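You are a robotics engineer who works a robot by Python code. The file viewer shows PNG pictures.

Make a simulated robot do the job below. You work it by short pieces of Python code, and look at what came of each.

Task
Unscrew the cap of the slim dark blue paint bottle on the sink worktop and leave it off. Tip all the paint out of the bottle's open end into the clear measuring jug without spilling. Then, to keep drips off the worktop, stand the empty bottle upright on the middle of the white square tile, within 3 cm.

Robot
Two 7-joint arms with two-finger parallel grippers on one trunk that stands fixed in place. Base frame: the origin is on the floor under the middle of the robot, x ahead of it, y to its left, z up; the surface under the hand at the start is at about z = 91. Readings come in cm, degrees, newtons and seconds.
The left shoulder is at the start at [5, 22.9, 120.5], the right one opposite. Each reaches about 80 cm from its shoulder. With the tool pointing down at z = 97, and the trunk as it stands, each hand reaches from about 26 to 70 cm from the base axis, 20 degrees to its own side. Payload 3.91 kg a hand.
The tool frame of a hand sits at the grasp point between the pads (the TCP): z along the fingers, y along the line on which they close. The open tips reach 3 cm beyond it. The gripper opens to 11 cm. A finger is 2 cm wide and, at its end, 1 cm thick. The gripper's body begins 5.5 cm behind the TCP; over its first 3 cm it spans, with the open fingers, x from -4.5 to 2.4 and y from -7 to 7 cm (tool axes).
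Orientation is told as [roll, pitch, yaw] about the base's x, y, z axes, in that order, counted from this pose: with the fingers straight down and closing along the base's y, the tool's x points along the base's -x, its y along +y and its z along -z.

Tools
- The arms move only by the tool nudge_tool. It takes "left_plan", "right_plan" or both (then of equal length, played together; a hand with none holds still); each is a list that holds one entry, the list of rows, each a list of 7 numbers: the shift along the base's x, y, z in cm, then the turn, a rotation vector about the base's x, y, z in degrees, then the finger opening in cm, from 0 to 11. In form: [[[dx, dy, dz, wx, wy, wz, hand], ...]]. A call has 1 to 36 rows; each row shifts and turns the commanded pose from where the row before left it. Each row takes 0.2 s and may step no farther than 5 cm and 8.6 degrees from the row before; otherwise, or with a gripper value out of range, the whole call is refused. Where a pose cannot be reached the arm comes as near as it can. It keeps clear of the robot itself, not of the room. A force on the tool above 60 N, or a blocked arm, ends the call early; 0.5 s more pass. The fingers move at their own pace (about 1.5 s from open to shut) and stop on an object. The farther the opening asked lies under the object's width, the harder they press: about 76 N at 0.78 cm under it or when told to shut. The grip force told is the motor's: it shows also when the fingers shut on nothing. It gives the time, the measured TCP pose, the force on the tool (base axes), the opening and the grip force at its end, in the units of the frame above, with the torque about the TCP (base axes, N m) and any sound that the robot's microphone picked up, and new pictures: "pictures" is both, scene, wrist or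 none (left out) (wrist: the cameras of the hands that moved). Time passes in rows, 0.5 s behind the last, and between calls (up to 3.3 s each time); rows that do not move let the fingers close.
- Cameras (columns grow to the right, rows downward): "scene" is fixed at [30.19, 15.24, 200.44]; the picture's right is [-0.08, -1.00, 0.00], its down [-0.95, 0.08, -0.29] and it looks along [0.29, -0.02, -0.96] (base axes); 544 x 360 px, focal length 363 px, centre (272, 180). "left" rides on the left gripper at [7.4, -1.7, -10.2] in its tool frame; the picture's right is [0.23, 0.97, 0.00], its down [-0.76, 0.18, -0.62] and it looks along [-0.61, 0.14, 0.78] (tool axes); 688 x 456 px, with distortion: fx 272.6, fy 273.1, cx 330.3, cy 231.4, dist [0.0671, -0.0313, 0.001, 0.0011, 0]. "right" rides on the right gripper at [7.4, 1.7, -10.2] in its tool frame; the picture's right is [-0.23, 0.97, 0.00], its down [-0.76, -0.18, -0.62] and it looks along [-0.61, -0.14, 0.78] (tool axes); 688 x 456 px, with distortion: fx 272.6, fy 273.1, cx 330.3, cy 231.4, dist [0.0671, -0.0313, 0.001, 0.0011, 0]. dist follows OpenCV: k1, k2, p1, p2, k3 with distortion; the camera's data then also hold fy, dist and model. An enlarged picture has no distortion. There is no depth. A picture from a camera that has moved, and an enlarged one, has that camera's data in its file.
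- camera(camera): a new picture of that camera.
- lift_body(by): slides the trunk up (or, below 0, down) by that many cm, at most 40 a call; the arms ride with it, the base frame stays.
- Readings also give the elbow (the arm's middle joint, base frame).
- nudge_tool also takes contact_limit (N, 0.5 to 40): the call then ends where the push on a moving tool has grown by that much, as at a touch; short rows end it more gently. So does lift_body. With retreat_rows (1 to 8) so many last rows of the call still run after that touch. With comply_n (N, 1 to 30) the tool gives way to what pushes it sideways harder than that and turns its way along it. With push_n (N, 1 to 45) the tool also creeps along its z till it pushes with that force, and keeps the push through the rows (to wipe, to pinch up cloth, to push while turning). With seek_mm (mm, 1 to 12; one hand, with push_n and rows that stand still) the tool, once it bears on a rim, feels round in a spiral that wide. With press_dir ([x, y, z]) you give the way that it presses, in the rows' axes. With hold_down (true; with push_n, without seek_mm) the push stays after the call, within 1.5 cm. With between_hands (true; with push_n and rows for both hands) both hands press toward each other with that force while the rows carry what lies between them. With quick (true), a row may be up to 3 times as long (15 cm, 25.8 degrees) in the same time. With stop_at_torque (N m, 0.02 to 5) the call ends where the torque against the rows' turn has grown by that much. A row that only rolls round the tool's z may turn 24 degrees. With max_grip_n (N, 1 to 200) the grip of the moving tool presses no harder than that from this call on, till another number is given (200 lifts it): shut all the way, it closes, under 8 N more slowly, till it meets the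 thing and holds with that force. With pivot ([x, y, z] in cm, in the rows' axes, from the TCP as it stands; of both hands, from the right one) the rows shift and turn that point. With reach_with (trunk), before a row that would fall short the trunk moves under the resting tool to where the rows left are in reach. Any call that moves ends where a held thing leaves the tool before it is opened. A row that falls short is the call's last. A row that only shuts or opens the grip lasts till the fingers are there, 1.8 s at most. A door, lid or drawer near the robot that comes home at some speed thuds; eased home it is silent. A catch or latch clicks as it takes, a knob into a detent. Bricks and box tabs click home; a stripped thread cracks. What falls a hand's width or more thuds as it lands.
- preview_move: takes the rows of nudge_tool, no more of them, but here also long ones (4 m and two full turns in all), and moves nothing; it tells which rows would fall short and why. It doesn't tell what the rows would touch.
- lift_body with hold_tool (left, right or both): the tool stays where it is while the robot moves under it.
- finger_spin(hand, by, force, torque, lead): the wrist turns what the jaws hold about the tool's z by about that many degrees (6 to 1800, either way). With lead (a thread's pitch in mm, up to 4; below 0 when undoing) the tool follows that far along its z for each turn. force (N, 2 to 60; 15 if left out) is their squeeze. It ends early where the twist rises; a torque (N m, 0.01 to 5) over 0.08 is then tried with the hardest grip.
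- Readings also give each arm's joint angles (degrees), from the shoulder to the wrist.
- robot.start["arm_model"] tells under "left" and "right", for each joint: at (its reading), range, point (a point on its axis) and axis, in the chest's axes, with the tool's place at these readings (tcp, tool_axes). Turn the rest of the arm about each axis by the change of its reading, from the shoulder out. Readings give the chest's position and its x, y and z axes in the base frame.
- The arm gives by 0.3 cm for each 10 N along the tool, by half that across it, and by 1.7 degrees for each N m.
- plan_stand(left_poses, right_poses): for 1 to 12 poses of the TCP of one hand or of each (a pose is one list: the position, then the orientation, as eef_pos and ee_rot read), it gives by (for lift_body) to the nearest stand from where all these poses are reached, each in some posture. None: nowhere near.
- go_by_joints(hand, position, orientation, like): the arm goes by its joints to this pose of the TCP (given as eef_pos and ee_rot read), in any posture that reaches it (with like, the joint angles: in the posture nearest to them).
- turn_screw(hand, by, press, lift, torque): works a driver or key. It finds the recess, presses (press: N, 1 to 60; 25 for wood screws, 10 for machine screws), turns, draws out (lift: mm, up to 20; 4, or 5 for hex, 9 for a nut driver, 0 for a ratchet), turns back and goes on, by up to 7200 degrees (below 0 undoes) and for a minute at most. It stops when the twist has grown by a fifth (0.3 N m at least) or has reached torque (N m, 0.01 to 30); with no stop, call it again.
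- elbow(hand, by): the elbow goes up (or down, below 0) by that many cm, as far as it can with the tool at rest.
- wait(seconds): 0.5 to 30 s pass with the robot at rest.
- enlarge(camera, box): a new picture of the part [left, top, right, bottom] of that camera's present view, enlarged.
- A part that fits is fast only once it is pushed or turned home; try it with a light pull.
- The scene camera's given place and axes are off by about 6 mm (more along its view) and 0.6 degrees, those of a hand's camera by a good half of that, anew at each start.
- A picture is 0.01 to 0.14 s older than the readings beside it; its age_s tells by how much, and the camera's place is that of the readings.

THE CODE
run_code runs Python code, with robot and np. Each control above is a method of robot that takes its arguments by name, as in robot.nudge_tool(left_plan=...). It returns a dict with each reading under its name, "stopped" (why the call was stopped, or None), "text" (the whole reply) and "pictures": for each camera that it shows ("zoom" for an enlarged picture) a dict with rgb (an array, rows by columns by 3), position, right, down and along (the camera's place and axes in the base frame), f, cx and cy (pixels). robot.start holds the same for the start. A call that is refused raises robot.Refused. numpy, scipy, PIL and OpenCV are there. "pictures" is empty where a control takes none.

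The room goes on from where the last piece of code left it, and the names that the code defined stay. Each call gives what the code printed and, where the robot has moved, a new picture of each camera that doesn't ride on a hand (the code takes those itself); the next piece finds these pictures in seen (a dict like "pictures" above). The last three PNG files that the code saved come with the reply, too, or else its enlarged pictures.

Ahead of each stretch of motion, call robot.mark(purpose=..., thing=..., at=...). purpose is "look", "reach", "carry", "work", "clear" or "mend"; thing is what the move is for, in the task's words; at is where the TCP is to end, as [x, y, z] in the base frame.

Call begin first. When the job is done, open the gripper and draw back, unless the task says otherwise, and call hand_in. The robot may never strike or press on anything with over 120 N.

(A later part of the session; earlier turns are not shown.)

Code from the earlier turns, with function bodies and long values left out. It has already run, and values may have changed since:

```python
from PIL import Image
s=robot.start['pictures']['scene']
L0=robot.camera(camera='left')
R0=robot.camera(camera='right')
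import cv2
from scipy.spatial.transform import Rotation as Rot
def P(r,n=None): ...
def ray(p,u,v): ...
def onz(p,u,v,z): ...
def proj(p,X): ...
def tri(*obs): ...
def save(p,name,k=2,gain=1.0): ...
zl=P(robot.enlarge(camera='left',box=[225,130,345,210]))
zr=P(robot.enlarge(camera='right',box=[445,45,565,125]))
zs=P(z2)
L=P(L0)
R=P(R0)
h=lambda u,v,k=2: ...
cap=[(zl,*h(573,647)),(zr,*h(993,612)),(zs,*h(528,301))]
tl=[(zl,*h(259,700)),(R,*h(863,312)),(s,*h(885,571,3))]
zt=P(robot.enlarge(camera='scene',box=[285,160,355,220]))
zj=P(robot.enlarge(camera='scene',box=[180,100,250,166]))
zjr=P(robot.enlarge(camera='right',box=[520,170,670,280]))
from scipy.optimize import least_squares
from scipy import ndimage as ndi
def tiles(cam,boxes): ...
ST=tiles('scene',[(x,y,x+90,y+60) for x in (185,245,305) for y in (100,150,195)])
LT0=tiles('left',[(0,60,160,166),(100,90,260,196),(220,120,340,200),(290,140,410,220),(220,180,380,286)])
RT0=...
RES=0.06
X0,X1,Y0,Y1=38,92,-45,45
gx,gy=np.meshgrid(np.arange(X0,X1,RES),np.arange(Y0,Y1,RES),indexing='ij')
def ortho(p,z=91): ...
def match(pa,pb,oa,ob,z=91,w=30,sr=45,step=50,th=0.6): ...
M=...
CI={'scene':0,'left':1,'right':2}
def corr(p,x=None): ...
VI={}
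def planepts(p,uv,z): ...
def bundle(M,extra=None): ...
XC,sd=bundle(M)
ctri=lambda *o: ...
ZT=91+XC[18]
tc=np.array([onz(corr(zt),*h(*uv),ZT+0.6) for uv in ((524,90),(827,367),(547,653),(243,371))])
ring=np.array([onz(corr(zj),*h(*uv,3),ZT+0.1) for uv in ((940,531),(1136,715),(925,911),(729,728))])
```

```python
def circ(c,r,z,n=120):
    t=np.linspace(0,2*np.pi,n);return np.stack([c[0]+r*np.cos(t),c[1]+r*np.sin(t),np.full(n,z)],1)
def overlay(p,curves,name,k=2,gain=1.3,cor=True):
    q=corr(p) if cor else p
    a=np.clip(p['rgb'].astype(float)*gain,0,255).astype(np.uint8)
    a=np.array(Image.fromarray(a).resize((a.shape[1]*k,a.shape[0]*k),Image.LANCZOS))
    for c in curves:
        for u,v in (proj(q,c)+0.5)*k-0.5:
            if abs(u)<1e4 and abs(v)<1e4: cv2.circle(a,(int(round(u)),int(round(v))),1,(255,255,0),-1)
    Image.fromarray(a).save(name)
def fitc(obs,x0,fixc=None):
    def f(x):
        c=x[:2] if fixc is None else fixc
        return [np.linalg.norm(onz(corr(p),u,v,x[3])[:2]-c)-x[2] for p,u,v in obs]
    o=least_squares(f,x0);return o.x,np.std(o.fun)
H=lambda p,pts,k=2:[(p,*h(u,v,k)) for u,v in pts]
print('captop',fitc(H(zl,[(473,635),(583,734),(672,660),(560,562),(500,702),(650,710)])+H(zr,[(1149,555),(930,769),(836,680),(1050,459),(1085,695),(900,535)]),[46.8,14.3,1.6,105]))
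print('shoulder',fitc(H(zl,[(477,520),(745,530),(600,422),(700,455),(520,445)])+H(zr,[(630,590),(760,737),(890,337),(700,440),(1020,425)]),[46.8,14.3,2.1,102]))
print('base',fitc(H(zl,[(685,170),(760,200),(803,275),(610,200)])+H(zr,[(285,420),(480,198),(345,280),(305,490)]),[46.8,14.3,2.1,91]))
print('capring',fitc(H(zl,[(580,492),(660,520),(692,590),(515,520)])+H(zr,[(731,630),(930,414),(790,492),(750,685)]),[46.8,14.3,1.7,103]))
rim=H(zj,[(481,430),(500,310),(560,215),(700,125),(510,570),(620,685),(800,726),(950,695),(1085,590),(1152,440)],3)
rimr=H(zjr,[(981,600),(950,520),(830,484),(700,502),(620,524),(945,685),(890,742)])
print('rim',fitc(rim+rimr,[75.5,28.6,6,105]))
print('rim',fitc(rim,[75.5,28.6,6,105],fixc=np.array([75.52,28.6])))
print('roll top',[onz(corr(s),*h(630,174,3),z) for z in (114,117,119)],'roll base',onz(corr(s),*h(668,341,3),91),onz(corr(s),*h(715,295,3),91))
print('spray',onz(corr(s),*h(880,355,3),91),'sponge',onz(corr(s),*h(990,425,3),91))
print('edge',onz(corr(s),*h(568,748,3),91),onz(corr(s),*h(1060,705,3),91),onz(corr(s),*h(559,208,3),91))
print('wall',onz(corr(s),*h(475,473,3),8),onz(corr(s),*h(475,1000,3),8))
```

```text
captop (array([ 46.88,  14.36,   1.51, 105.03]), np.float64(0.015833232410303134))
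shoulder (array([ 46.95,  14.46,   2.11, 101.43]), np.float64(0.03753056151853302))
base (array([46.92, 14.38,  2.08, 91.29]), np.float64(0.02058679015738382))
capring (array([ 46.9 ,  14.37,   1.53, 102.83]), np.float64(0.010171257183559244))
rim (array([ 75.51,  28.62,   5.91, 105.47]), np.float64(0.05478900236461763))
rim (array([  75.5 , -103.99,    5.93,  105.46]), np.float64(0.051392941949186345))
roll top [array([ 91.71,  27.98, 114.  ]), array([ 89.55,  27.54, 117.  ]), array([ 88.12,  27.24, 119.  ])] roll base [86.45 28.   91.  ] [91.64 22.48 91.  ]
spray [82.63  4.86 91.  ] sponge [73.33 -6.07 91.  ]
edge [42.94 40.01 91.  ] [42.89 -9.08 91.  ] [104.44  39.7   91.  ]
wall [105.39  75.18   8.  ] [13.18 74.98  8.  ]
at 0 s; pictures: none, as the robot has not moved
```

```python
AM=robot.start['arm_model']
CH=np.array(robot.start['chest position'])
def fk(side,q,chest=None):
    m=AM[side];chest=CH if chest is None else chest
    Rm=np.eye(3);t=np.zeros(3);pts=[]
    for i in range(7):
        p=np.array(m['point'][i]);a=np.array(m['axis'][i]);a=a/np.linalg.norm(a)
        pts.append(Rm@p+t+chest)
        Ri=Rot.from_rotvec(a*np.radians(q[i]-m['at'][i])).as_matrix()
        t=Rm@(p-Ri@p)+t;Rm=Rm@Ri
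    return Rm@np.array(m['tcp'])+t+chest,Rm@np.array(m['tool_axes']).T,np.array(pts)
R00=np.diag([-1.,1,-1])
def e2R(e):return Rot.from_euler('xyz',e,degrees=True).as_matrix()@R00
def R2e(Rm):return Rot.from_matrix(Rm@R00.T).as_euler('xyz',degrees=True)
def side_R(yaw,pitch,tip=0):
    # fingers along heading yaw, pitched down; camera up; tip = turn about the level heading
    R0=np.array([[0,0,1],[0,-1,0],[1,0,0]],float)
    return (Rot.from_euler('z',yaw,degrees=True)*Rot.from_euler('x',tip,degrees=True)*Rot.from_euler('y',pitch,degrees=True)).as_matrix()@R0
def ik(side,pos,Rm,q0,w=0.002,chest=None):
    rg=np.array(AM[side]['range']);q0=np.clip(q0,rg[:,0]+.1,rg[:,1]-.1)
    def f(q):
        p,r,_=fk(side,q,chest)
        return np.concatenate([p-pos,np.degrees(Rot.from_matrix(r@Rm.T).as_rotvec())*0.3,w*(q-q0)])
    o=least_squares(f,q0,bounds=(rg[:,0],rg[:,1]))
    return o.x,np.linalg.norm(o.fun[:6])
B=np.array([46.9,14.37]);J=np.array([75.5,28.6]);T=np.array([57.2,-0.6])
rng=np.random.default_rng(0);rg=np.array(AM['left']['range'])
for yaw in (-15,-40,-65):
    print('yaw',yaw);seenq=[]
    for k in range(14):
        q,e=ik('left',np.r_[B,96.5],side_R(yaw,10),rng.uniform(rg[:,0],rg[:,1]))
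        if e<0.1: print(q.round(0),fk('left',q)[2][3].round(0))
```

```text
yaw -15
[  97.   35. -147.  125.  -28.  -80.  -46.] [ 31.  40. 122.]
[-11.   3.  -9. 125.  10. -34. 172.] [ 1. 24. 90.]
[ -12.   -3.   -6.  125. -164.   35.  -19.] [ 1. 21. 90.]
[ -12.  -23.    6.  125. -151.   43.  -49.] [ 1. 11. 92.]
[   8.   42.  -42.  125.  -28.  -42. -115.] [10. 42. 97.]
[ -3.  27. -25. 125. 164.  35.  38.] [ 5. 36. 92.]
[ 51.  54. -92. 125. -35. -59. -80.] [ 20.  47. 108.]
[ -12.   -3.   -6.  125. -164.   35.  -19.] [ 1. 21. 90.]
yaw -40
[  2. -23.  24. 118.  51. -77. 112.] [ 8. 11. 92.]
[  16.   55.  -44.  118.    0.  -10. -130.] [ 11.  48. 103.]
[  99.   49. -147.  118.  -61.  -48.  -34.] [ 26.  46. 122.]
[  -5.   10.    0.  118. -119.   48.  -46.] [ 4. 28. 90.]
[   7.   49.  -33.  118.   35.  -13. -170.] [  9.  46. 100.]
[  12.   53.  -39.  118. -164.   11.   32.] [ 11.  47. 102.]
[ 28.  60. -60. 118. -35. -13. -90.] [ 14.  49. 106.]
[  -4.   -2.    8.  118. -121.   58.  -53.] [ 5. 22. 89.]
yaw -65
[  63.   63.  -95.  104. -164.  -23.   48.] [ 19.  50. 113.]
[  6.  19.   0. 104.  89. -66. 117.] [10. 33. 92.]
[ 18.  51. -35. 104. 125. -34. 104.] [ 13.  46. 102.]
[  16.  -16.   31.  104.   61. -103.  107.] [15. 15. 92.]
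[ 32.  59. -55. 104. 148. -26.  87.] [ 15.  48. 106.]
[ 39.  61. -64. 104. 159. -24.  78.] [ 16.  49. 108.]
[  88.   58. -128.  104. -131.  -31.   22.] [ 23.  48. 119.]
[  91.   56. -133.  104. -127.  -33.   19.] [ 23.  48. 119.]
at 0 s; pictures: none, as the robot has not moved
```

```python
from scipy.spatial.transform import Slerp
ST8=dict(robot.start)
def upd(r):
    for k,v in r.items():
        if k!='pictures':ST8[k]=v
    return r
def pose(side):return np.array(ST8[side+'_eef_pos'],float),e2R(ST8[side+'_ee_rot'])
def torows(poses,grips):
    rows=[]
    if np.isscalar(grips):grips=[grips]*(len(poses)-1)
    for (p0,r0),(p1,r1),g in zip(poses[:-1],poses[1:],grips):
        rows.append([float(v) for v in np.r_[p1-p0,np.degrees(Rot.from_matrix(r1@r0.T).as_rotvec()),g]])
    return rows
def chk(rows):
    a=np.array(rows);return len(a),np.linalg.norm(a[:,:3],axis=1).max().round(2),np.linalg.norm(a[:,3:6],axis=1).max().round(2)
YAW=-28;PIT=10
RG=side_R(YAW,PIT);PG=np.r_[B,96.6]
PPRE=PG-8.5*RG[:,2]
q0=np.array(ST8['left_joint angles'])
qt,e=ik('left',PPRE,RG,np.array([16,55,-44,125,-20,-25,-115.]));print(qt,e,PPRE,R2e(RG))
for t in np.linspace(0,1,11):
    p,r,pts=fk('left',q0+(qt-q0)*t);print(round(t,1),p,r[:,2],r[:,0],pts[3])
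p0,r0=pose('left')
print(np.degrees(Rot.from_matrix(RG@r0.T).as_rotvec()))
sl=Slerp([0,1],Rot.from_matrix([r0,RG]))
q=q0.copy();ps=[]
for t in np.linspace(0,1,25):
    ps.append((p0+(PPRE-p0)*t,sl(t).as_matrix()));q,e=ik('left',*ps[-1],q);print(q.round(0),round(e,2),fk('left',q)[2][5].round(0))
r=robot.preview_move(left_plan=[torows(ps,11)]);print(r)
```

```text
[ -12.33   61.49  -26.78  136.01  -31.66  -24.2  -103.3 ] 0.0014927263448711373 [39.51 18.3  98.08] [  0.  80. 152.]
0.0 [ 28.84  20.1  136.15] [ 0. -0. -1.] [-1.  0. -0.] [  8.51  40.25 145.9 ]
0.1 [ 32.57  21.71 132.61] [ 0.04 -0.24 -0.97] [-0.99 -0.15 -0.01] [  8.74  43.85 142.98]
0.2 [ 35.89  23.05 128.85] [ 0.11 -0.45 -0.89] [-0.95 -0.31  0.04] [  8.81  46.99 139.56]
0.3 [ 38.71  24.06 124.89] [ 0.19 -0.61 -0.77] [-0.89 -0.44  0.14] [  8.71  49.61 135.69]
0.4 [ 40.93  24.7  120.76] [ 0.29 -0.73 -0.62] [-0.79 -0.55  0.27] [  8.43  51.64 131.48]
0.5 [ 42.5   24.9  116.53] [ 0.4  -0.78 -0.48] [-0.67 -0.6   0.43] [  7.96  53.02 127.02]
0.6 [ 43.36  24.61 112.32] [ 0.51 -0.79 -0.34] [-0.52 -0.6   0.6 ] [  7.33  53.72 122.42]
0.7 [ 43.49  23.8  108.22] [ 0.63 -0.74 -0.23] [-0.36 -0.54  0.76] [  6.53  53.72 117.79]
0.8 [ 42.88  22.47 104.39] [ 0.73 -0.67 -0.17] [-0.19 -0.43  0.88] [  5.59  53.02 113.24]
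0.9 [ 41.54  20.61 100.96] [ 0.81 -0.57 -0.15] [-0.01 -0.27  0.96] [  4.54  51.64 108.89]
1.0 [39.51 18.3  98.08] [ 0.87 -0.46 -0.17] [ 0.15 -0.08  0.98] [  3.39  49.62 104.82]
[-100.57   25.08  120.07]
[  -5.  143.   49.  100.  -28.  105. -133.] 0.0 [ 29.  20. 155.]
[  -5.  141.   47.  102.  -27.  100. -129.] 0.0 [ 30.  21. 154.]
[  -5.  139.   45.  105.  -26.   96. -125.] 0.0 [ 30.  23. 152.]
[  -5.  136.   43.  108.  -25.   92. -121.] 0.0 [ 31.  24. 150.]
[  -5.  133.   40.  111.  -25.   87. -117.] 0.0 [ 31.  25. 148.]
[  -5.  131.   38.  113.  -25.   82. -113.] 0.0 [ 31.  27. 146.]
[  -5.  128.   35.  116.  -25.   77. -109.] 0.0 [ 31.  28. 144.]
[  -4.  125.   32.  119.  -26.   72. -105.] 0.0 [ 31.  29. 142.]
[  -4.  122.   29.  122.  -27.   67. -102.] 0.0 [ 31.  30. 139.]
[ -3. 118.  25. 125. -29.  61. -98.] 0.0 [ 31.  31. 137.]
[ -2. 115.  21. 127. -31.  56. -94.] 0.0 [ 31.  32. 134.]
[ -0. 112.  16. 130. -33.  50. -91.] 0.0 [ 30.  32. 132.]
[  2. 109.  10. 133. -36.  45. -87.] 0.0 [ 30.  33. 130.]
[  5. 107.   3. 135. -39.  38. -84.] 0.0 [ 29.  33. 127.]
[  7. 106.  -5. 137. -40.  31. -83.] 0.0 [ 29.  33. 124.]
[  8. 106. -11. 139. -41.  23. -82.] 0.0 [ 28.  33. 122.]
[  6. 105. -15. 140. -41.  15. -81.] 0.0 [ 27.  33. 119.]
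[  3. 103. -17. 141. -42.   8. -81.] 0.0 [ 27.  33. 117.]
[ -4. 101. -17. 141. -42.   0. -81.] 0.0 [ 26.  33. 115.]
[-14.  98. -12. 142. -40.  -7. -83.] 0.0 [ 25.  32. 112.]
[  -3.   88.  -24.  141.  -15.  -10. -112.] 0.01 [ 25.  31. 110.]
[  -7.   81.  -24.  141.  -19.  -15. -110.] 0.0 [ 24.  30. 108.]
[ -10.   74.  -24.  139.  -21.  -18. -110.] 0.0 [ 24.  29. 105.]
[ -12.   67.  -24.  138.  -24.  -21. -109.] 0.0 [ 23.  28. 103.]
[ -14.   59.  -24.  136.  -28.  -23. -109.] 0.0 [ 23.  27. 101.]
{'stopped': None, 'text': 'every row is in reach', 'every row is in reach': '', 'pictures': {}}
at 0 s; pictures: scene
```

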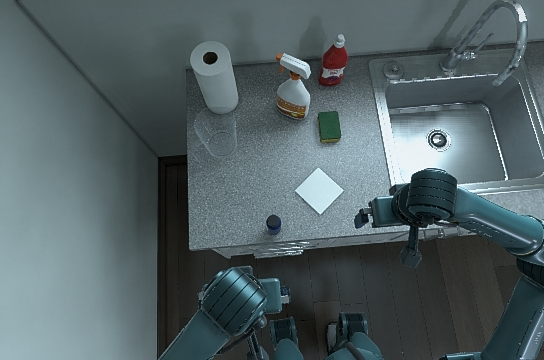

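```python
def ease(n,a=0.2):
    t=(np.arange(n)+.5)/n
    v=np.minimum(1,np.minimum(t,1-t)/a);v=np.sin(v*np.pi/2)
    return np.r_[0,np.cumsum(v)/v.sum()]
def line(A,Bp,ts):
    sl=Slerp([0,1],Rot.from_matrix([A[1],Bp[1]]))
    return [(A[0]+(Bp[0]-A[0])*t,sl(min(1,max(0,t))).as_matrix()) for t in ts]
def show(r):
    upd(r);print(r['text'])
N=25
lp=line(pose('left'),(PPRE,RG),ease(N))
RR=e2R([0,0,YAW])
rp=line(pose('right'),(np.r_[B,112.5],RR),np.r_[np.zeros(9),ease(N-9,0.4)])
lrows=torows(lp,[11]*12+[8]*13);rrows=torows(rp,[11]*12+[6]*13)
print(chk(lrows),chk(rrows))
pv=robot.preview_move(left_plan=[lrows],right_plan=[rrows]);print(pv['text'])
if 'every row is in reach' in pv['text']:
    robot.mark(purpose='reach',thing='slim dark blue paint bottle',at=[float(v) for v in PPRE])
    r=robot.nudge_tool(left_plan=[lrows],right_plan=[rrows],pictures='wrist');show(r)
    L1=P(r,'left');R1=P(r,'right');save(L1,'a.png',2,1.2);save(R1,'b.png',2,1.1)
```

```text
(25, np.float64(1.85), np.float64(7.41)) (25, np.float64(2.6), np.float64(2.45))
every row is in reach
t: 5.9
left_eef_pos: [39.39, 18.5, 98.13]
left_ee_rot: [-0.8, 79.9, 151.3]
left_contact_force: [0.6, -0.3, -0.4]
left_wrist_torque: [0.0, 0.03, 0.0]
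left_gripper_width: 8.01
left_gripper_force: 0.0
left_joint angles: [-18.5, 53.6, -17.8, 135.9, -15.0, -20.7, -124.8]
left_elbow: [0.91, 47.66, 101.87]
right_eef_pos: [47.03, 14.19, 112.54]
right_ee_rot: [0.3, 0.0, -27.8]
right_contact_force: [0.3, 0.5, 0.0]
right_wrist_torque: [0.02, 0.03, 0.04]
right_gripper_width: 6.02
right_gripper_force: 0.1
right_joint angles: [110.4, -16.7, -100.9, 49.6, -64.3, 90.1, -87.7]
right_elbow: [32.21, -12.32, 130.7]
left joints allow a turn about the tool's z of: [90.0, -220.0]
right joints allow a turn about the tool's z of: [210.0, -80.0]
trunk travel left (down, up): [-42.5, 7.8]
chest position: [-0.05, 0.02, 120.64]
chest axes: [[1.0, 0.0, 0.0], [0.0, 1.0, 0.0001], [0.0, -0.0001, 1.0]]
at 6 s; pictures: scene, a.png, b.png
```

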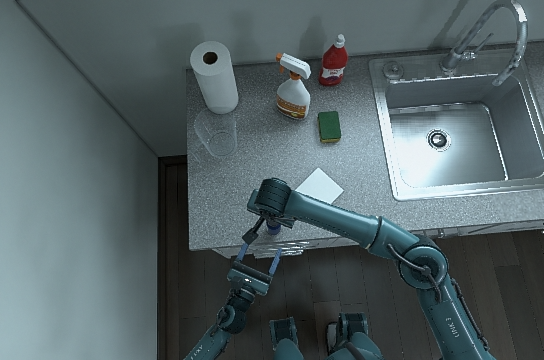

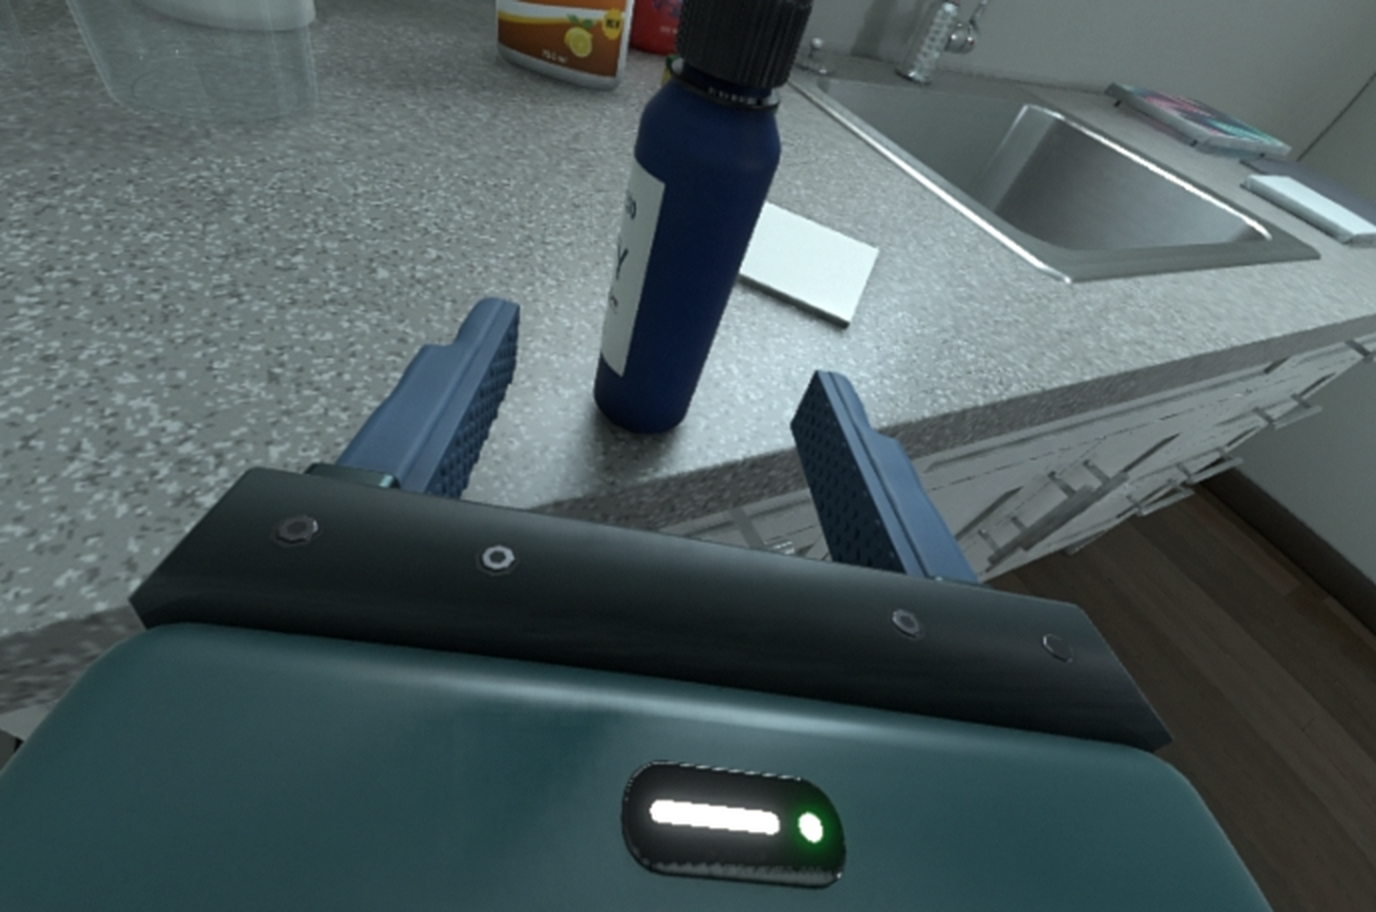

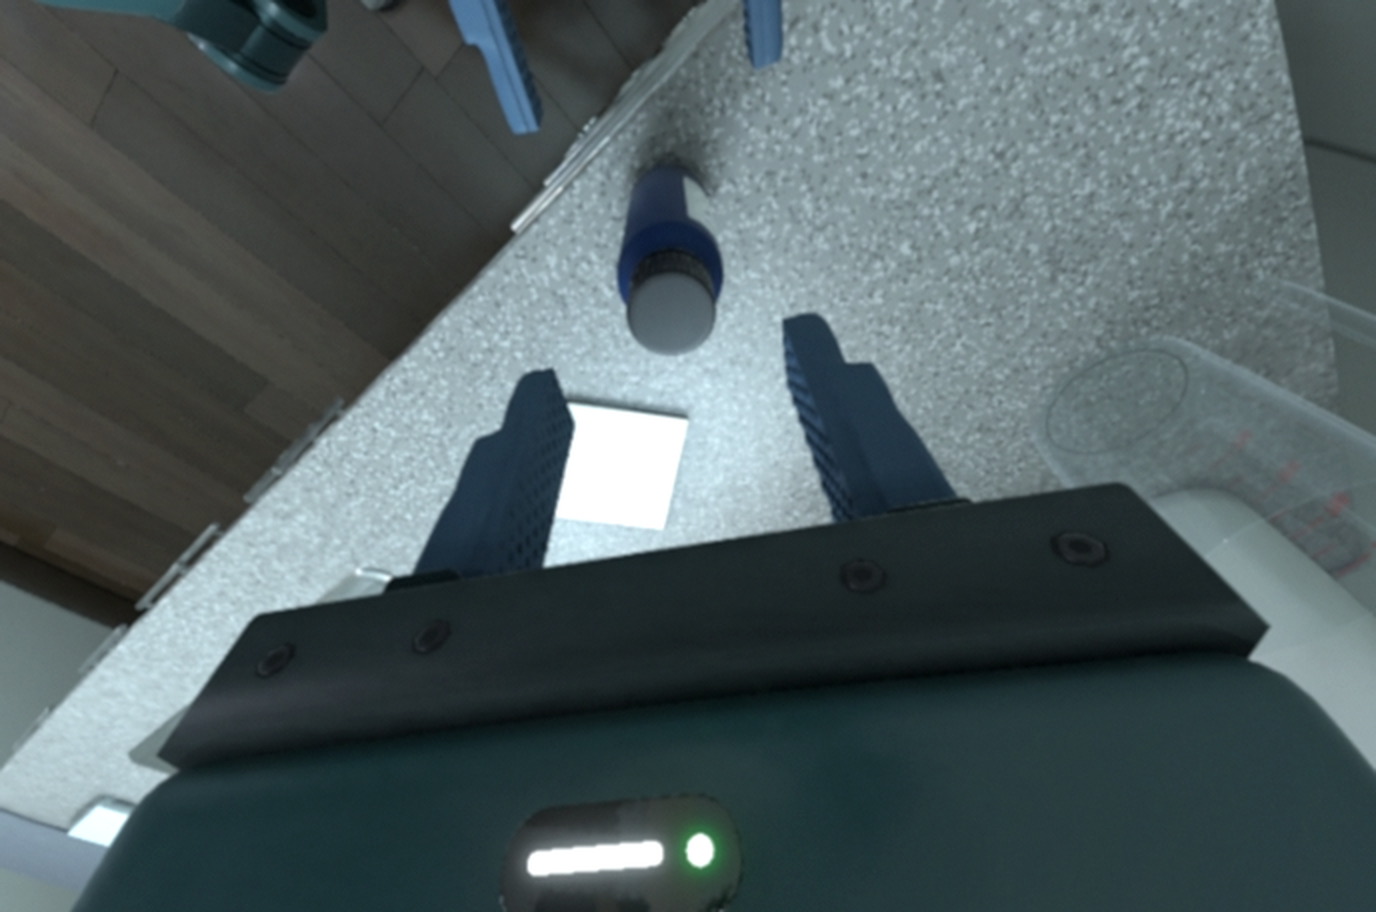

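```python
LT1=tiles('left',[(20,60,200,180),(150,40,300,140),(20,150,170,250),(380,120,560,240),(250,170,400,270)])
RT1=tiles('right',[(370,0,520,100),(480,0,630,100),(400,90,550,190),(140,160,290,260),(300,130,450,230),(500,140,680,260)])
zl1=tiles('left',[(290,0,440,100)])[0];zl2=tiles('left',[(270,130,400,230)])[0];zr1=tiles('right',[(270,75,410,185)])[0]
L1['cam']='left';R1['cam']='right'
for p in LT1+[L1,zl1,zl2]:p['view']='L1'
for p in RT1+[R1,zr1]:p['view']='R1'
VI['L1']=2;VI['R1']=3
for p in LT1+RT1:p['o']=ortho(p)
for A,Bb in ((ST,LT1),(ST,RT1),(LT1,RT1)):
    m=[x for a in A for b in Bb for x in match(a,b,a['o'],b['o'])]
    d=np.array([x[5]-x[4] for x in m]);print(len(m),np.median(d,0),d.std(0));M+=m
XC,sd=bundle(M);print(XC[:18].reshape(3,6),XC[18],XC[19:].reshape(-1,6));print(sd[:19])
print('cap',ctri(*cap))
c,_=ctri(*cap);dz=c[2]-105.01
cur=[circ(c,1.51,c[2]),circ(c,1.53,102.83+dz),circ(c,2.1,101.43+dz),circ(c,2.08,91.29+dz)]
overlay(zl1,cur,'a.png',2,2.0);overlay(zl2,cur,'b.png',2,1.4);overlay(zr1,cur,'c.png',2,1.4)
```

```text
77 [0.23 0.46 0.  ] [0.26 0.14 0.  ]
39 [-0.01  1.37  0.  ] [0.17 0.1  0.  ]
20 [-0.09  0.84  0.  ] [0.11 0.2  0.  ]
rms 0.03796936456679231 0.0027864735568066124
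[[ 0.11  0.11  0.21 -0.19 -0.49  0.36]
 [-0.17  0.2  -0.   -0.35 -0.18 -0.23]
 [-0.23  0.17  0.2   0.19 -0.24 -0.25]] -0.2473938499280826 [[ 0.01  0.    0.    0.   -0.02 -0.04]
 [ 0.01  0.02  0.03  0.04 -0.01 -0.02]
 [ 0.    0.01 -0.   -0.02  0.05  0.04]
 [-0.02 -0.03 -0.03 -0.05  0.08  0.03]]
[0.15 0.16 0.22 0.09 0.08 0.08 0.06 0.04 0.17 0.06 0.06 0.08 0.06 0.06 0.16 0.07 0.07 0.08 0.12]
cap (array([ 47.14,  14.21, 104.84]), [0.013411859995659898, 0.03391085877085637, 0.04414967764382959])
at 6 s; pictures: a.png, b.png, c.png
```

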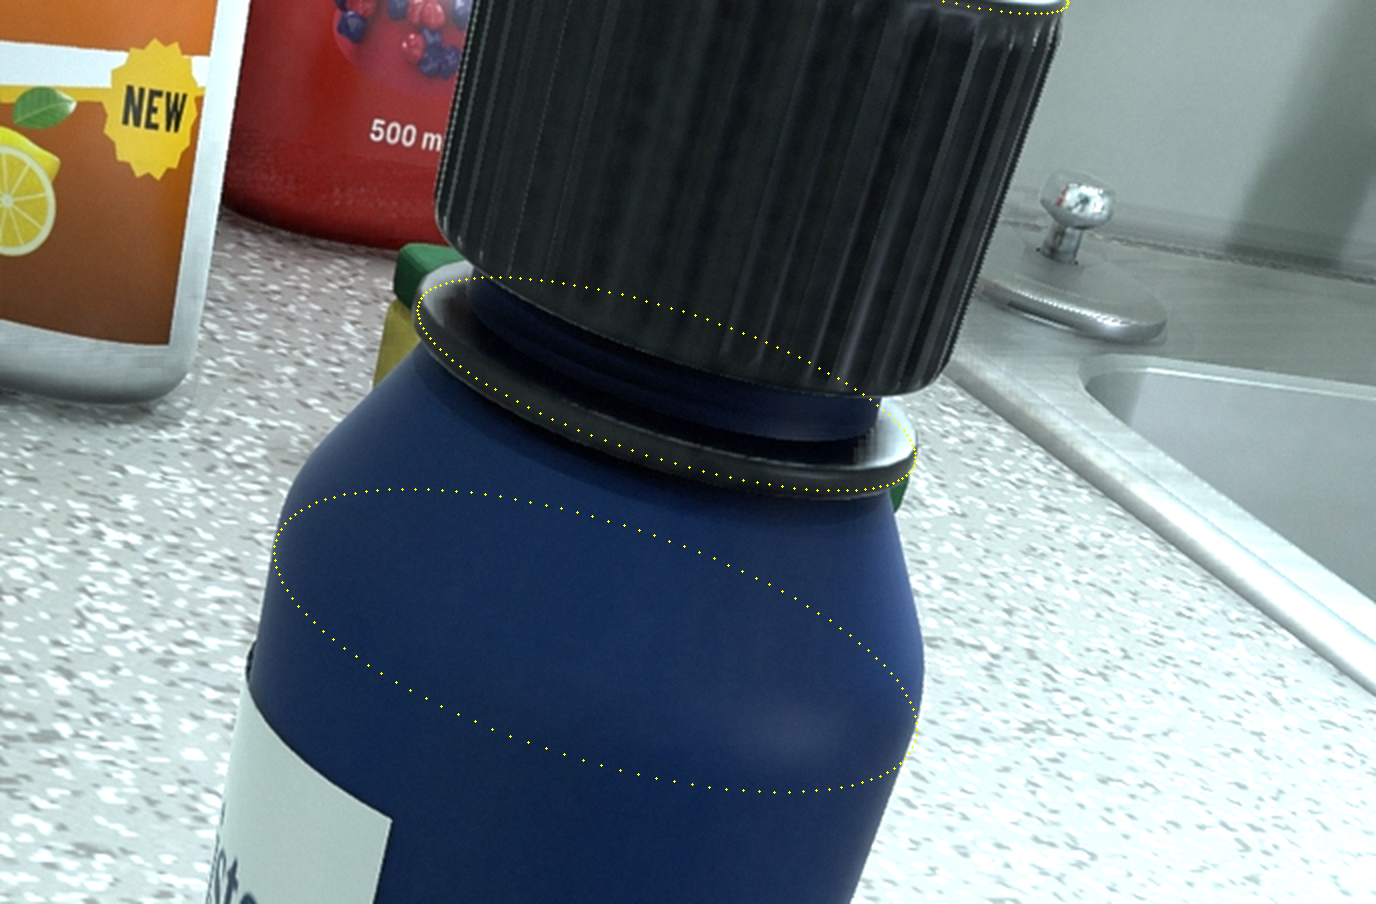

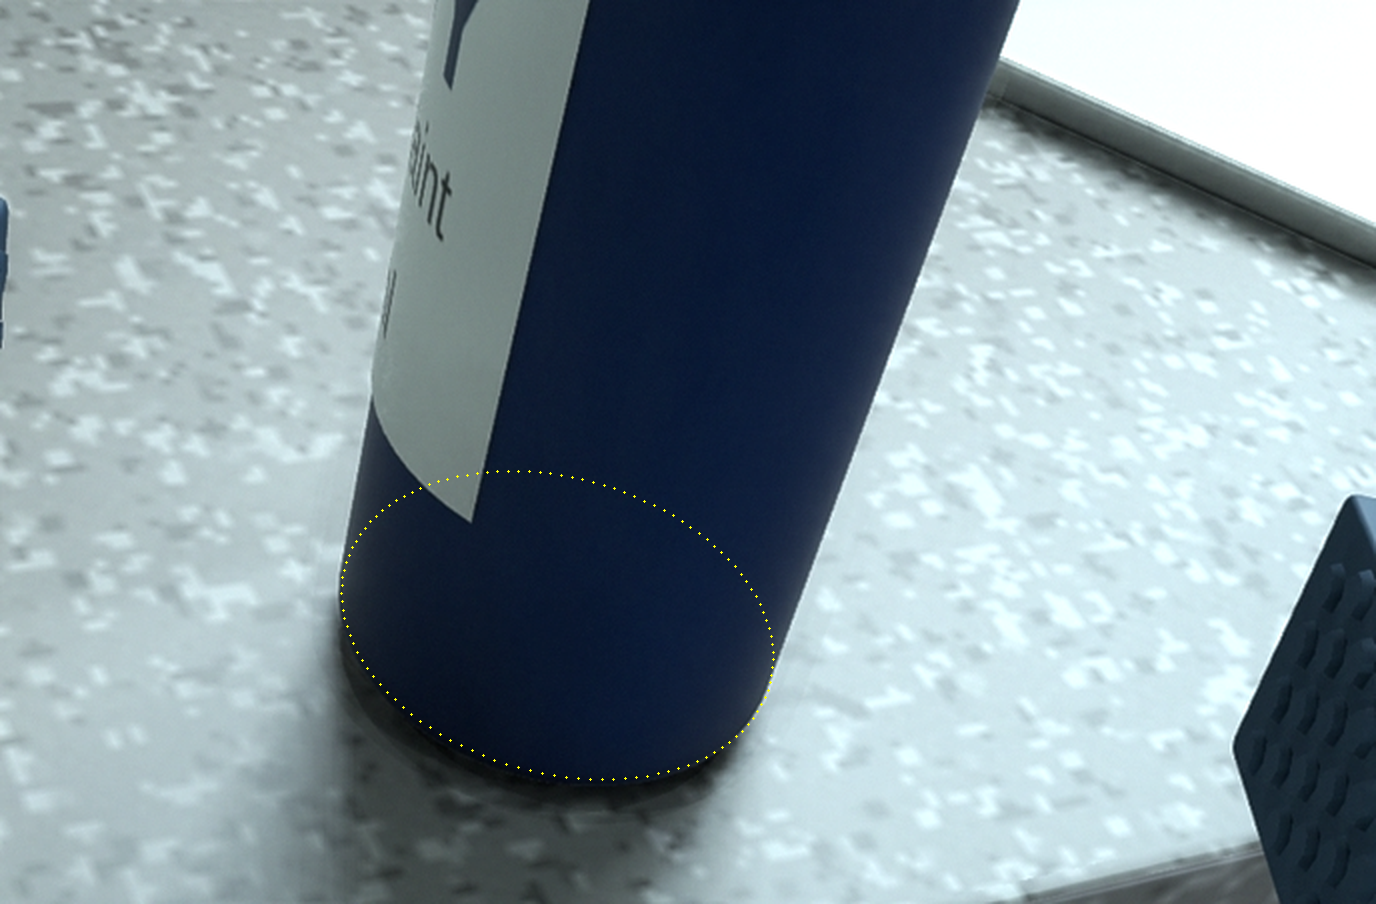

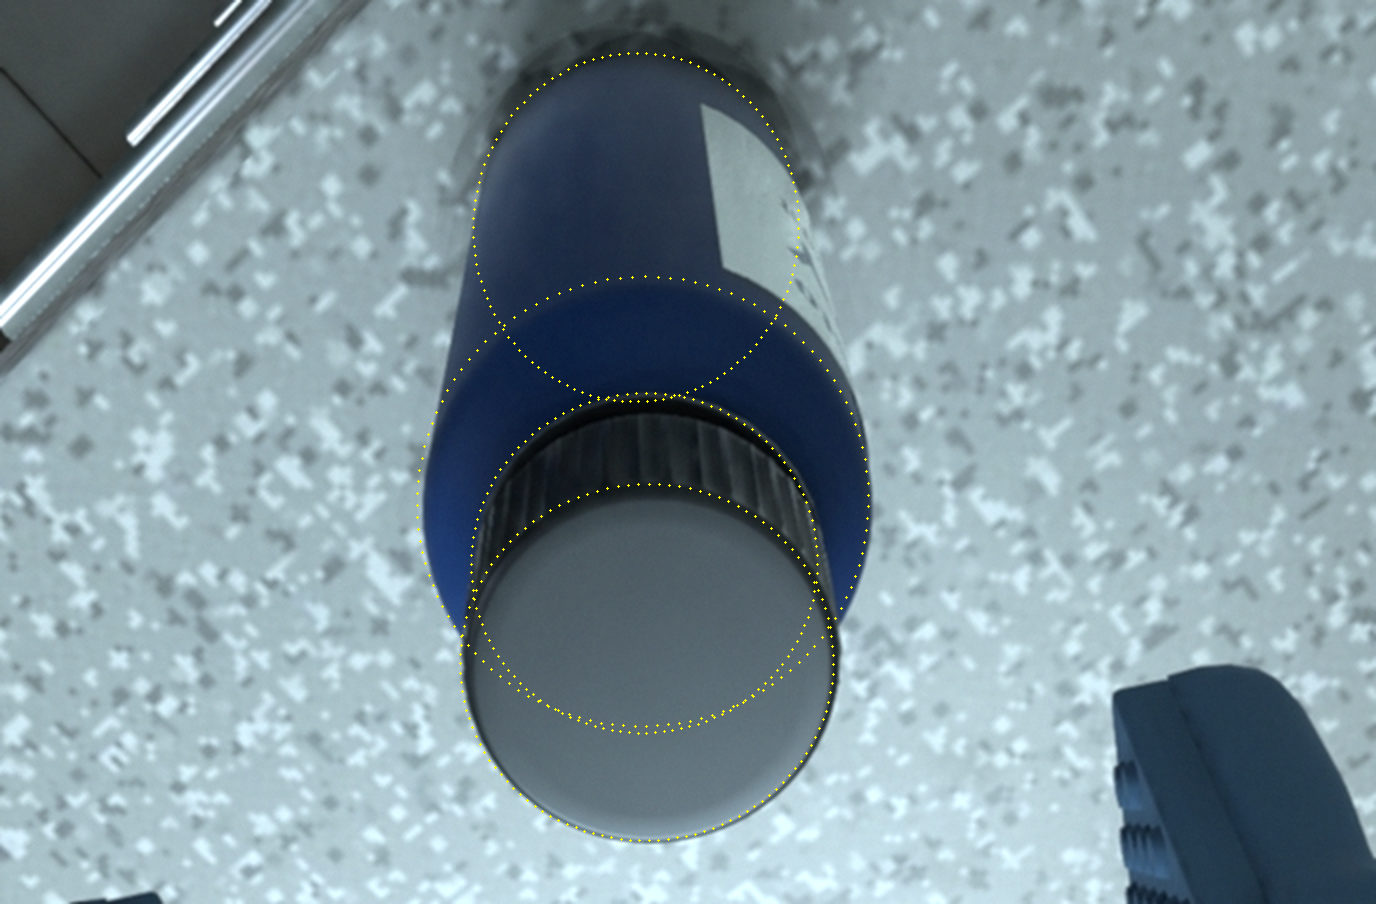

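```python
B=c[:2].copy();ZT=91+XC[18];ZCAP=c[2]
PG=np.r_[B,96.5]
lp=line(pose('left'),(PG,RG),ease(8,0.35))
lrows=torows(lp,[7,7,6.5,6.5,6,6,5.5,5.5])+[[0,0,0,0,0,0,5.0],[0,0,0,0,0,0,0]]
print(chk(lrows))
robot.mark(purpose='reach',thing='slim dark blue paint bottle',at=[float(v) for v in PG])
r=robot.nudge_tool(left_plan=[lrows],max_grip_n=60,pictures='wrist');show(r)
L2=P(r,'left');save(L2,'a.png',2,1.2)
zr2=tiles('right',[(270,75,410,185)])[0]
overlay(zr2,cur,'b.png',2,1.4)
R2=P(robot.camera(camera='right'));save(R2,'c.png',2,1.1)
```

```text
(10, np.float64(1.5), np.float64(0.03))
t: 9.1
left_eef_pos: [47.29, 14.19, 96.57]
left_ee_rot: [0.5, 80.2, 152.4]
left_contact_force: [-0.3, -0.9, 0.7]
left_mean force: [0.11, -0.14, 0.05]
left_wrist_torque: [0.08, -0.03, -0.05]
left_gripper_width: 4.05
left_gripper_force: 59.8
left_joint angles: [6.2, 44.3, -34.9, 122.1, -8.2, -24.7, -131.7]
left_elbow: [8.94, 43.74, 97.78]
right_eef_pos: [47.04, 14.21, 112.52]
right_ee_rot: [0.2, 0.0, -27.7]
right_contact_force: [-0.5, 0.2, -0.3]
right_mean force: [0.08, -0.1, 0.1]
right_wrist_torque: [-0.02, -0.02, -0.01]
right_gripper_width: 6.02
right_gripper_force: 0.1
right_joint angles: [110.5, -16.8, -100.8, 49.5, -64.3, 90.2, -87.8]
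right_elbow: [32.31, -12.13, 130.2]
left joints allow a turn about the tool's z of: [120.0, -170.0]
trunk travel left (down, up): [-42.5, 7.8]
chest position: [-0.05, -0.01, 120.47]
chest axes: [[1.0, 0.0, 0.0], [0.0, 1.0, 0.0], [0.0, 0.0, 1.0]]
at 9 s; pictures: scene, a.png, b.png, c.png
```

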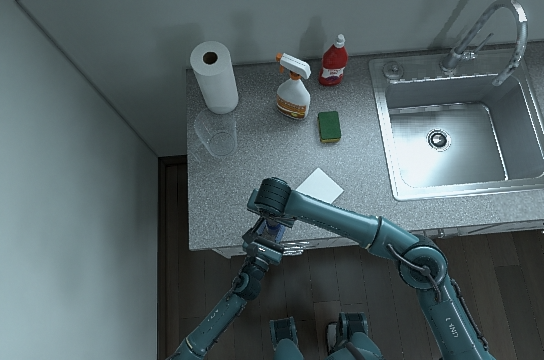

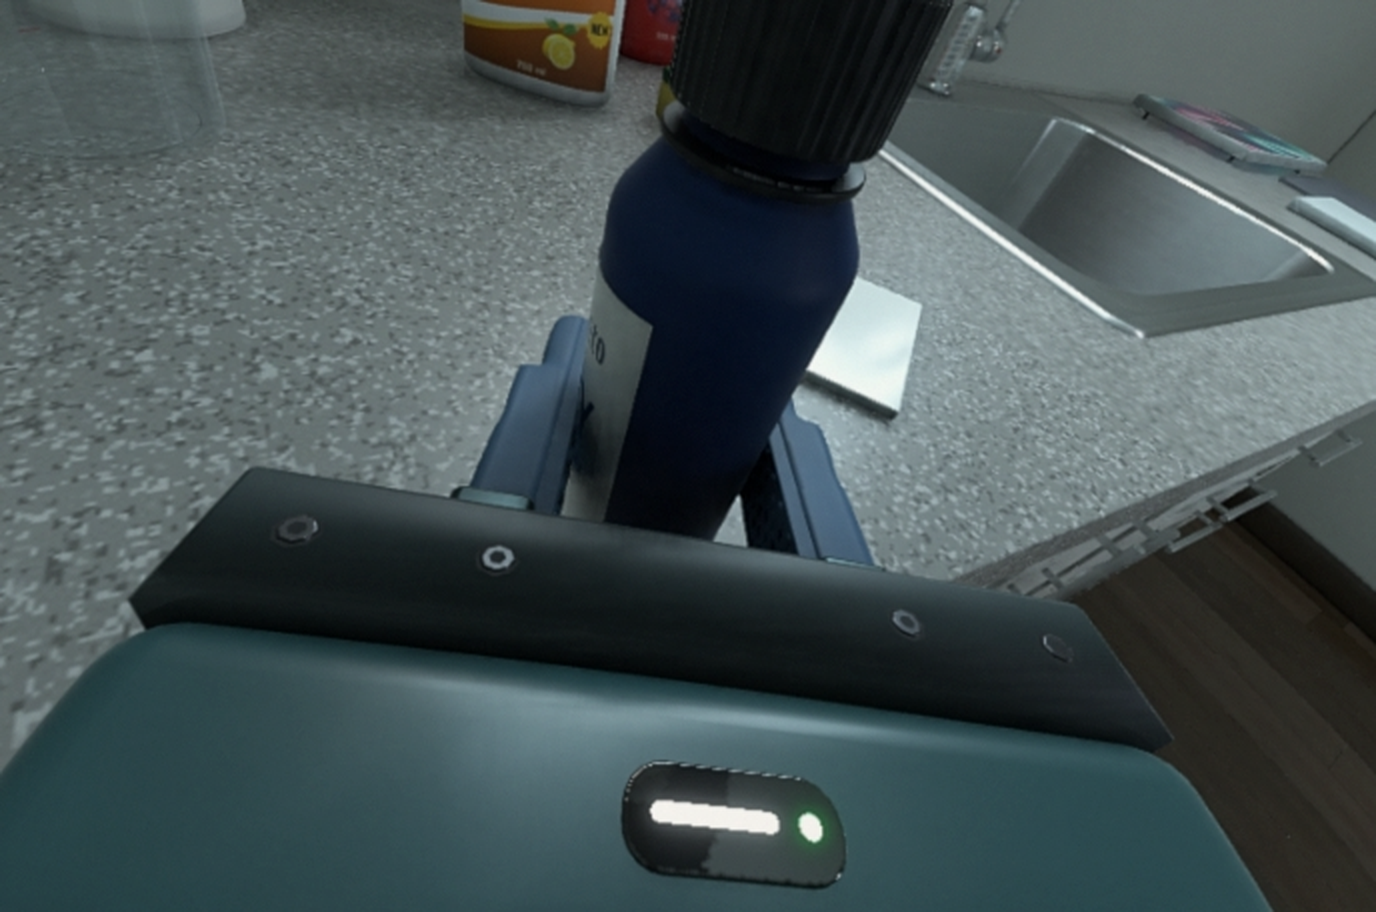

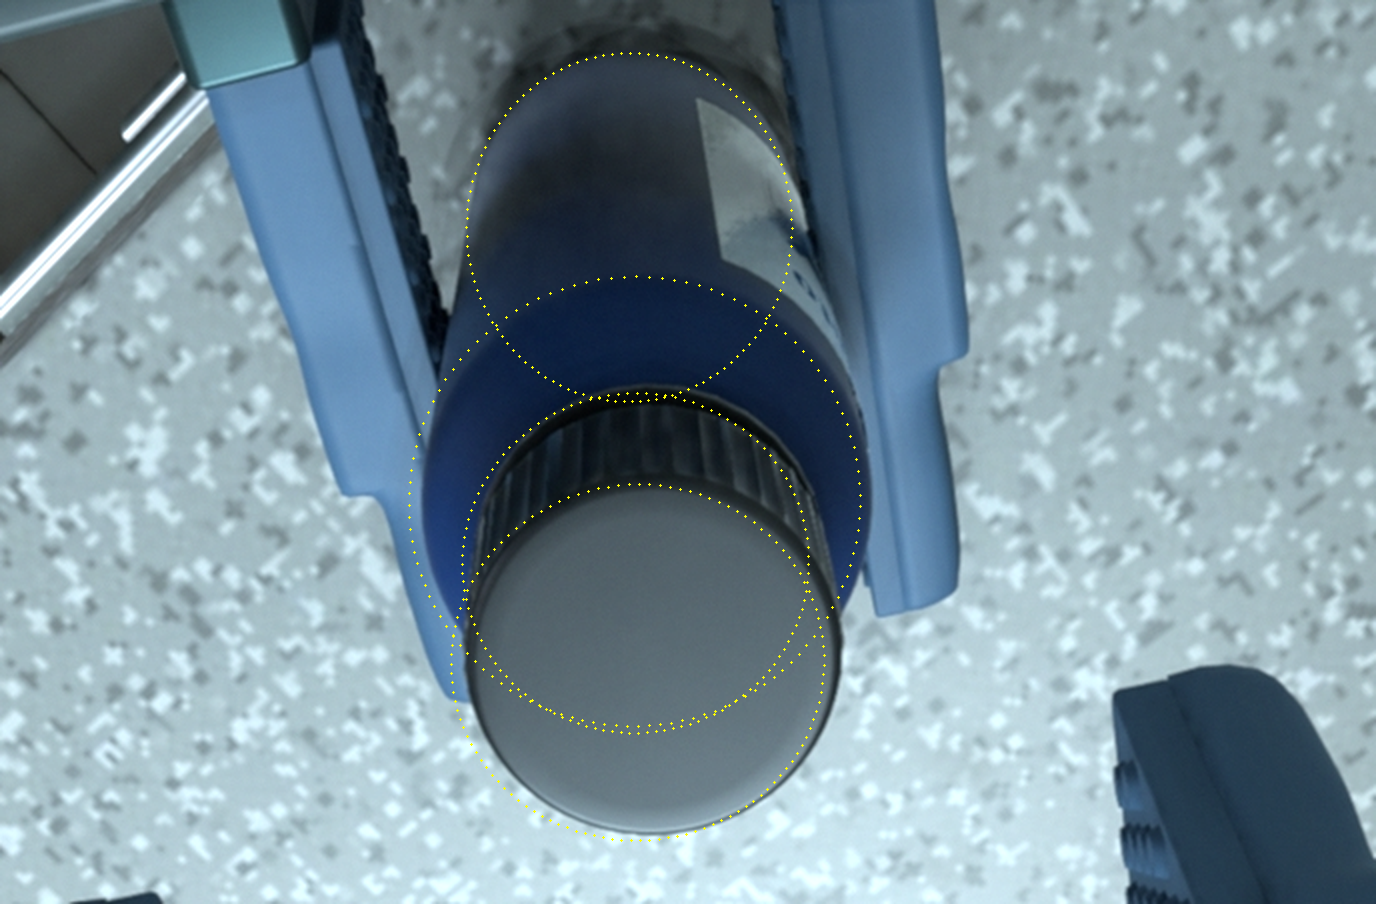

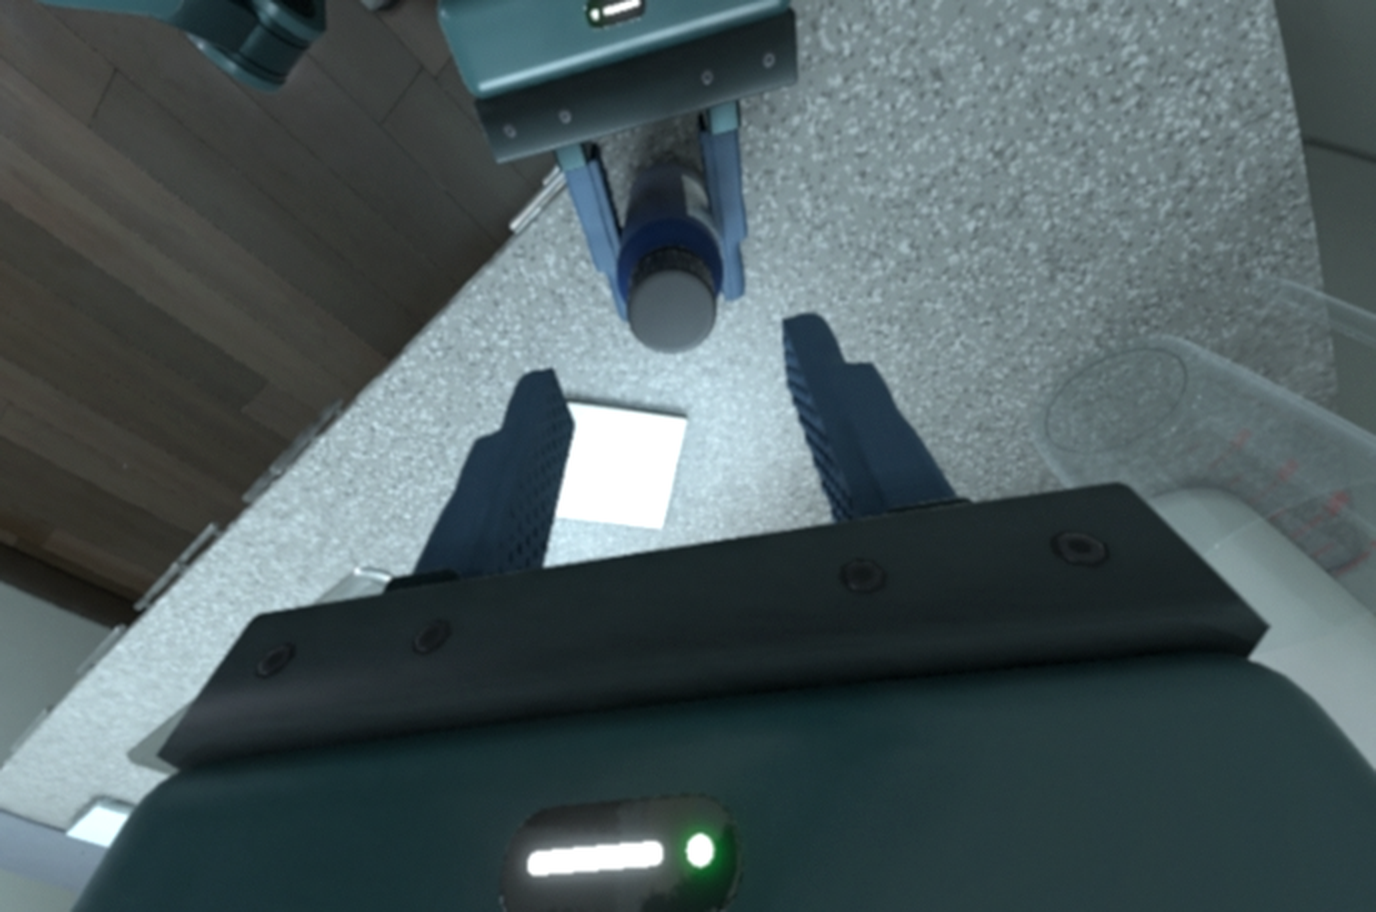

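```python
C2=onz(corr(zr2),*h(653,652),ZCAP);print(C2)
PC=np.r_[C2[:2],106.3]
rp=line(pose('right'),(PC,e2R([0,0,YAW-62])),ease(10,0.25))
rrows=torows(rp,[5.5]*5+[4.6]*5);print(chk(rrows))
pv=robot.preview_move(right_plan=[rrows]);print(pv['text'])
if 'every row is in reach' in pv['text']:
    robot.mark(purpose='reach',thing='cap of the paint bottle',at=[float(v) for v in PC])
    r=robot.nudge_tool(right_plan=[rrows],pictures='wrist');show(r)
    R3=P(r,'right');R3['cam']='right';save(R3,'b.png',2,1.2)
    L3=P(robot.camera(camera='left'));L3['cam']='left';save(L3,'a.png',2,1.5)
    zr3=tiles('right',[(260,120,420,280)])[0]
    overlay(zr3,[circ(C2,1.51,ZCAP),circ(C2,1.51,103.15)],'c.png',2,1.5)
```

```text
[ 47.1   14.42 104.84]
(10, np.float64(0.76), np.float64(7.56))
every row is in reach
t: 11.5
left_eef_pos: [47.29, 14.19, 96.57]
left_ee_rot: [0.5, 80.2, 152.4]
left_contact_force: [0.0, 0.0, 0.4]
left_wrist_torque: [0.01, 0.0, -0.01]
left_gripper_width: 4.05
left_gripper_force: 60.2
left_joint angles: [6.2, 44.3, -34.8, 122.1, -8.2, -24.7, -131.7]
left_elbow: [8.94, 43.74, 97.78]
right_eef_pos: [47.0, 14.49, 106.22]
right_ee_rot: [-0.2, 0.4, -90.2]
right_contact_force: [0.8, 0.6, 0.9]
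right_wrist_torque: [0.0, 0.0, 0.02]
right_gripper_width: 4.6
right_gripper_force: 0.0
right_joint angles: [107.1, -17.2, -108.7, 52.7, -62.0, 81.9, -24.7]
right_elbow: [32.94, -12.05, 128.33]
right joints allow a turn about the tool's z of: [160.0, -150.0]
trunk travel left (down, up): [-42.5, 7.8]
chest position: [-0.05, -0.01, 120.47]
chest axes: [[1.0, 0.0, 0.0], [0.0, 1.0, 0.0], [0.0, 0.0, 1.0]]
at 12 s; pictures: scene, b.png, a.png, c.png
```

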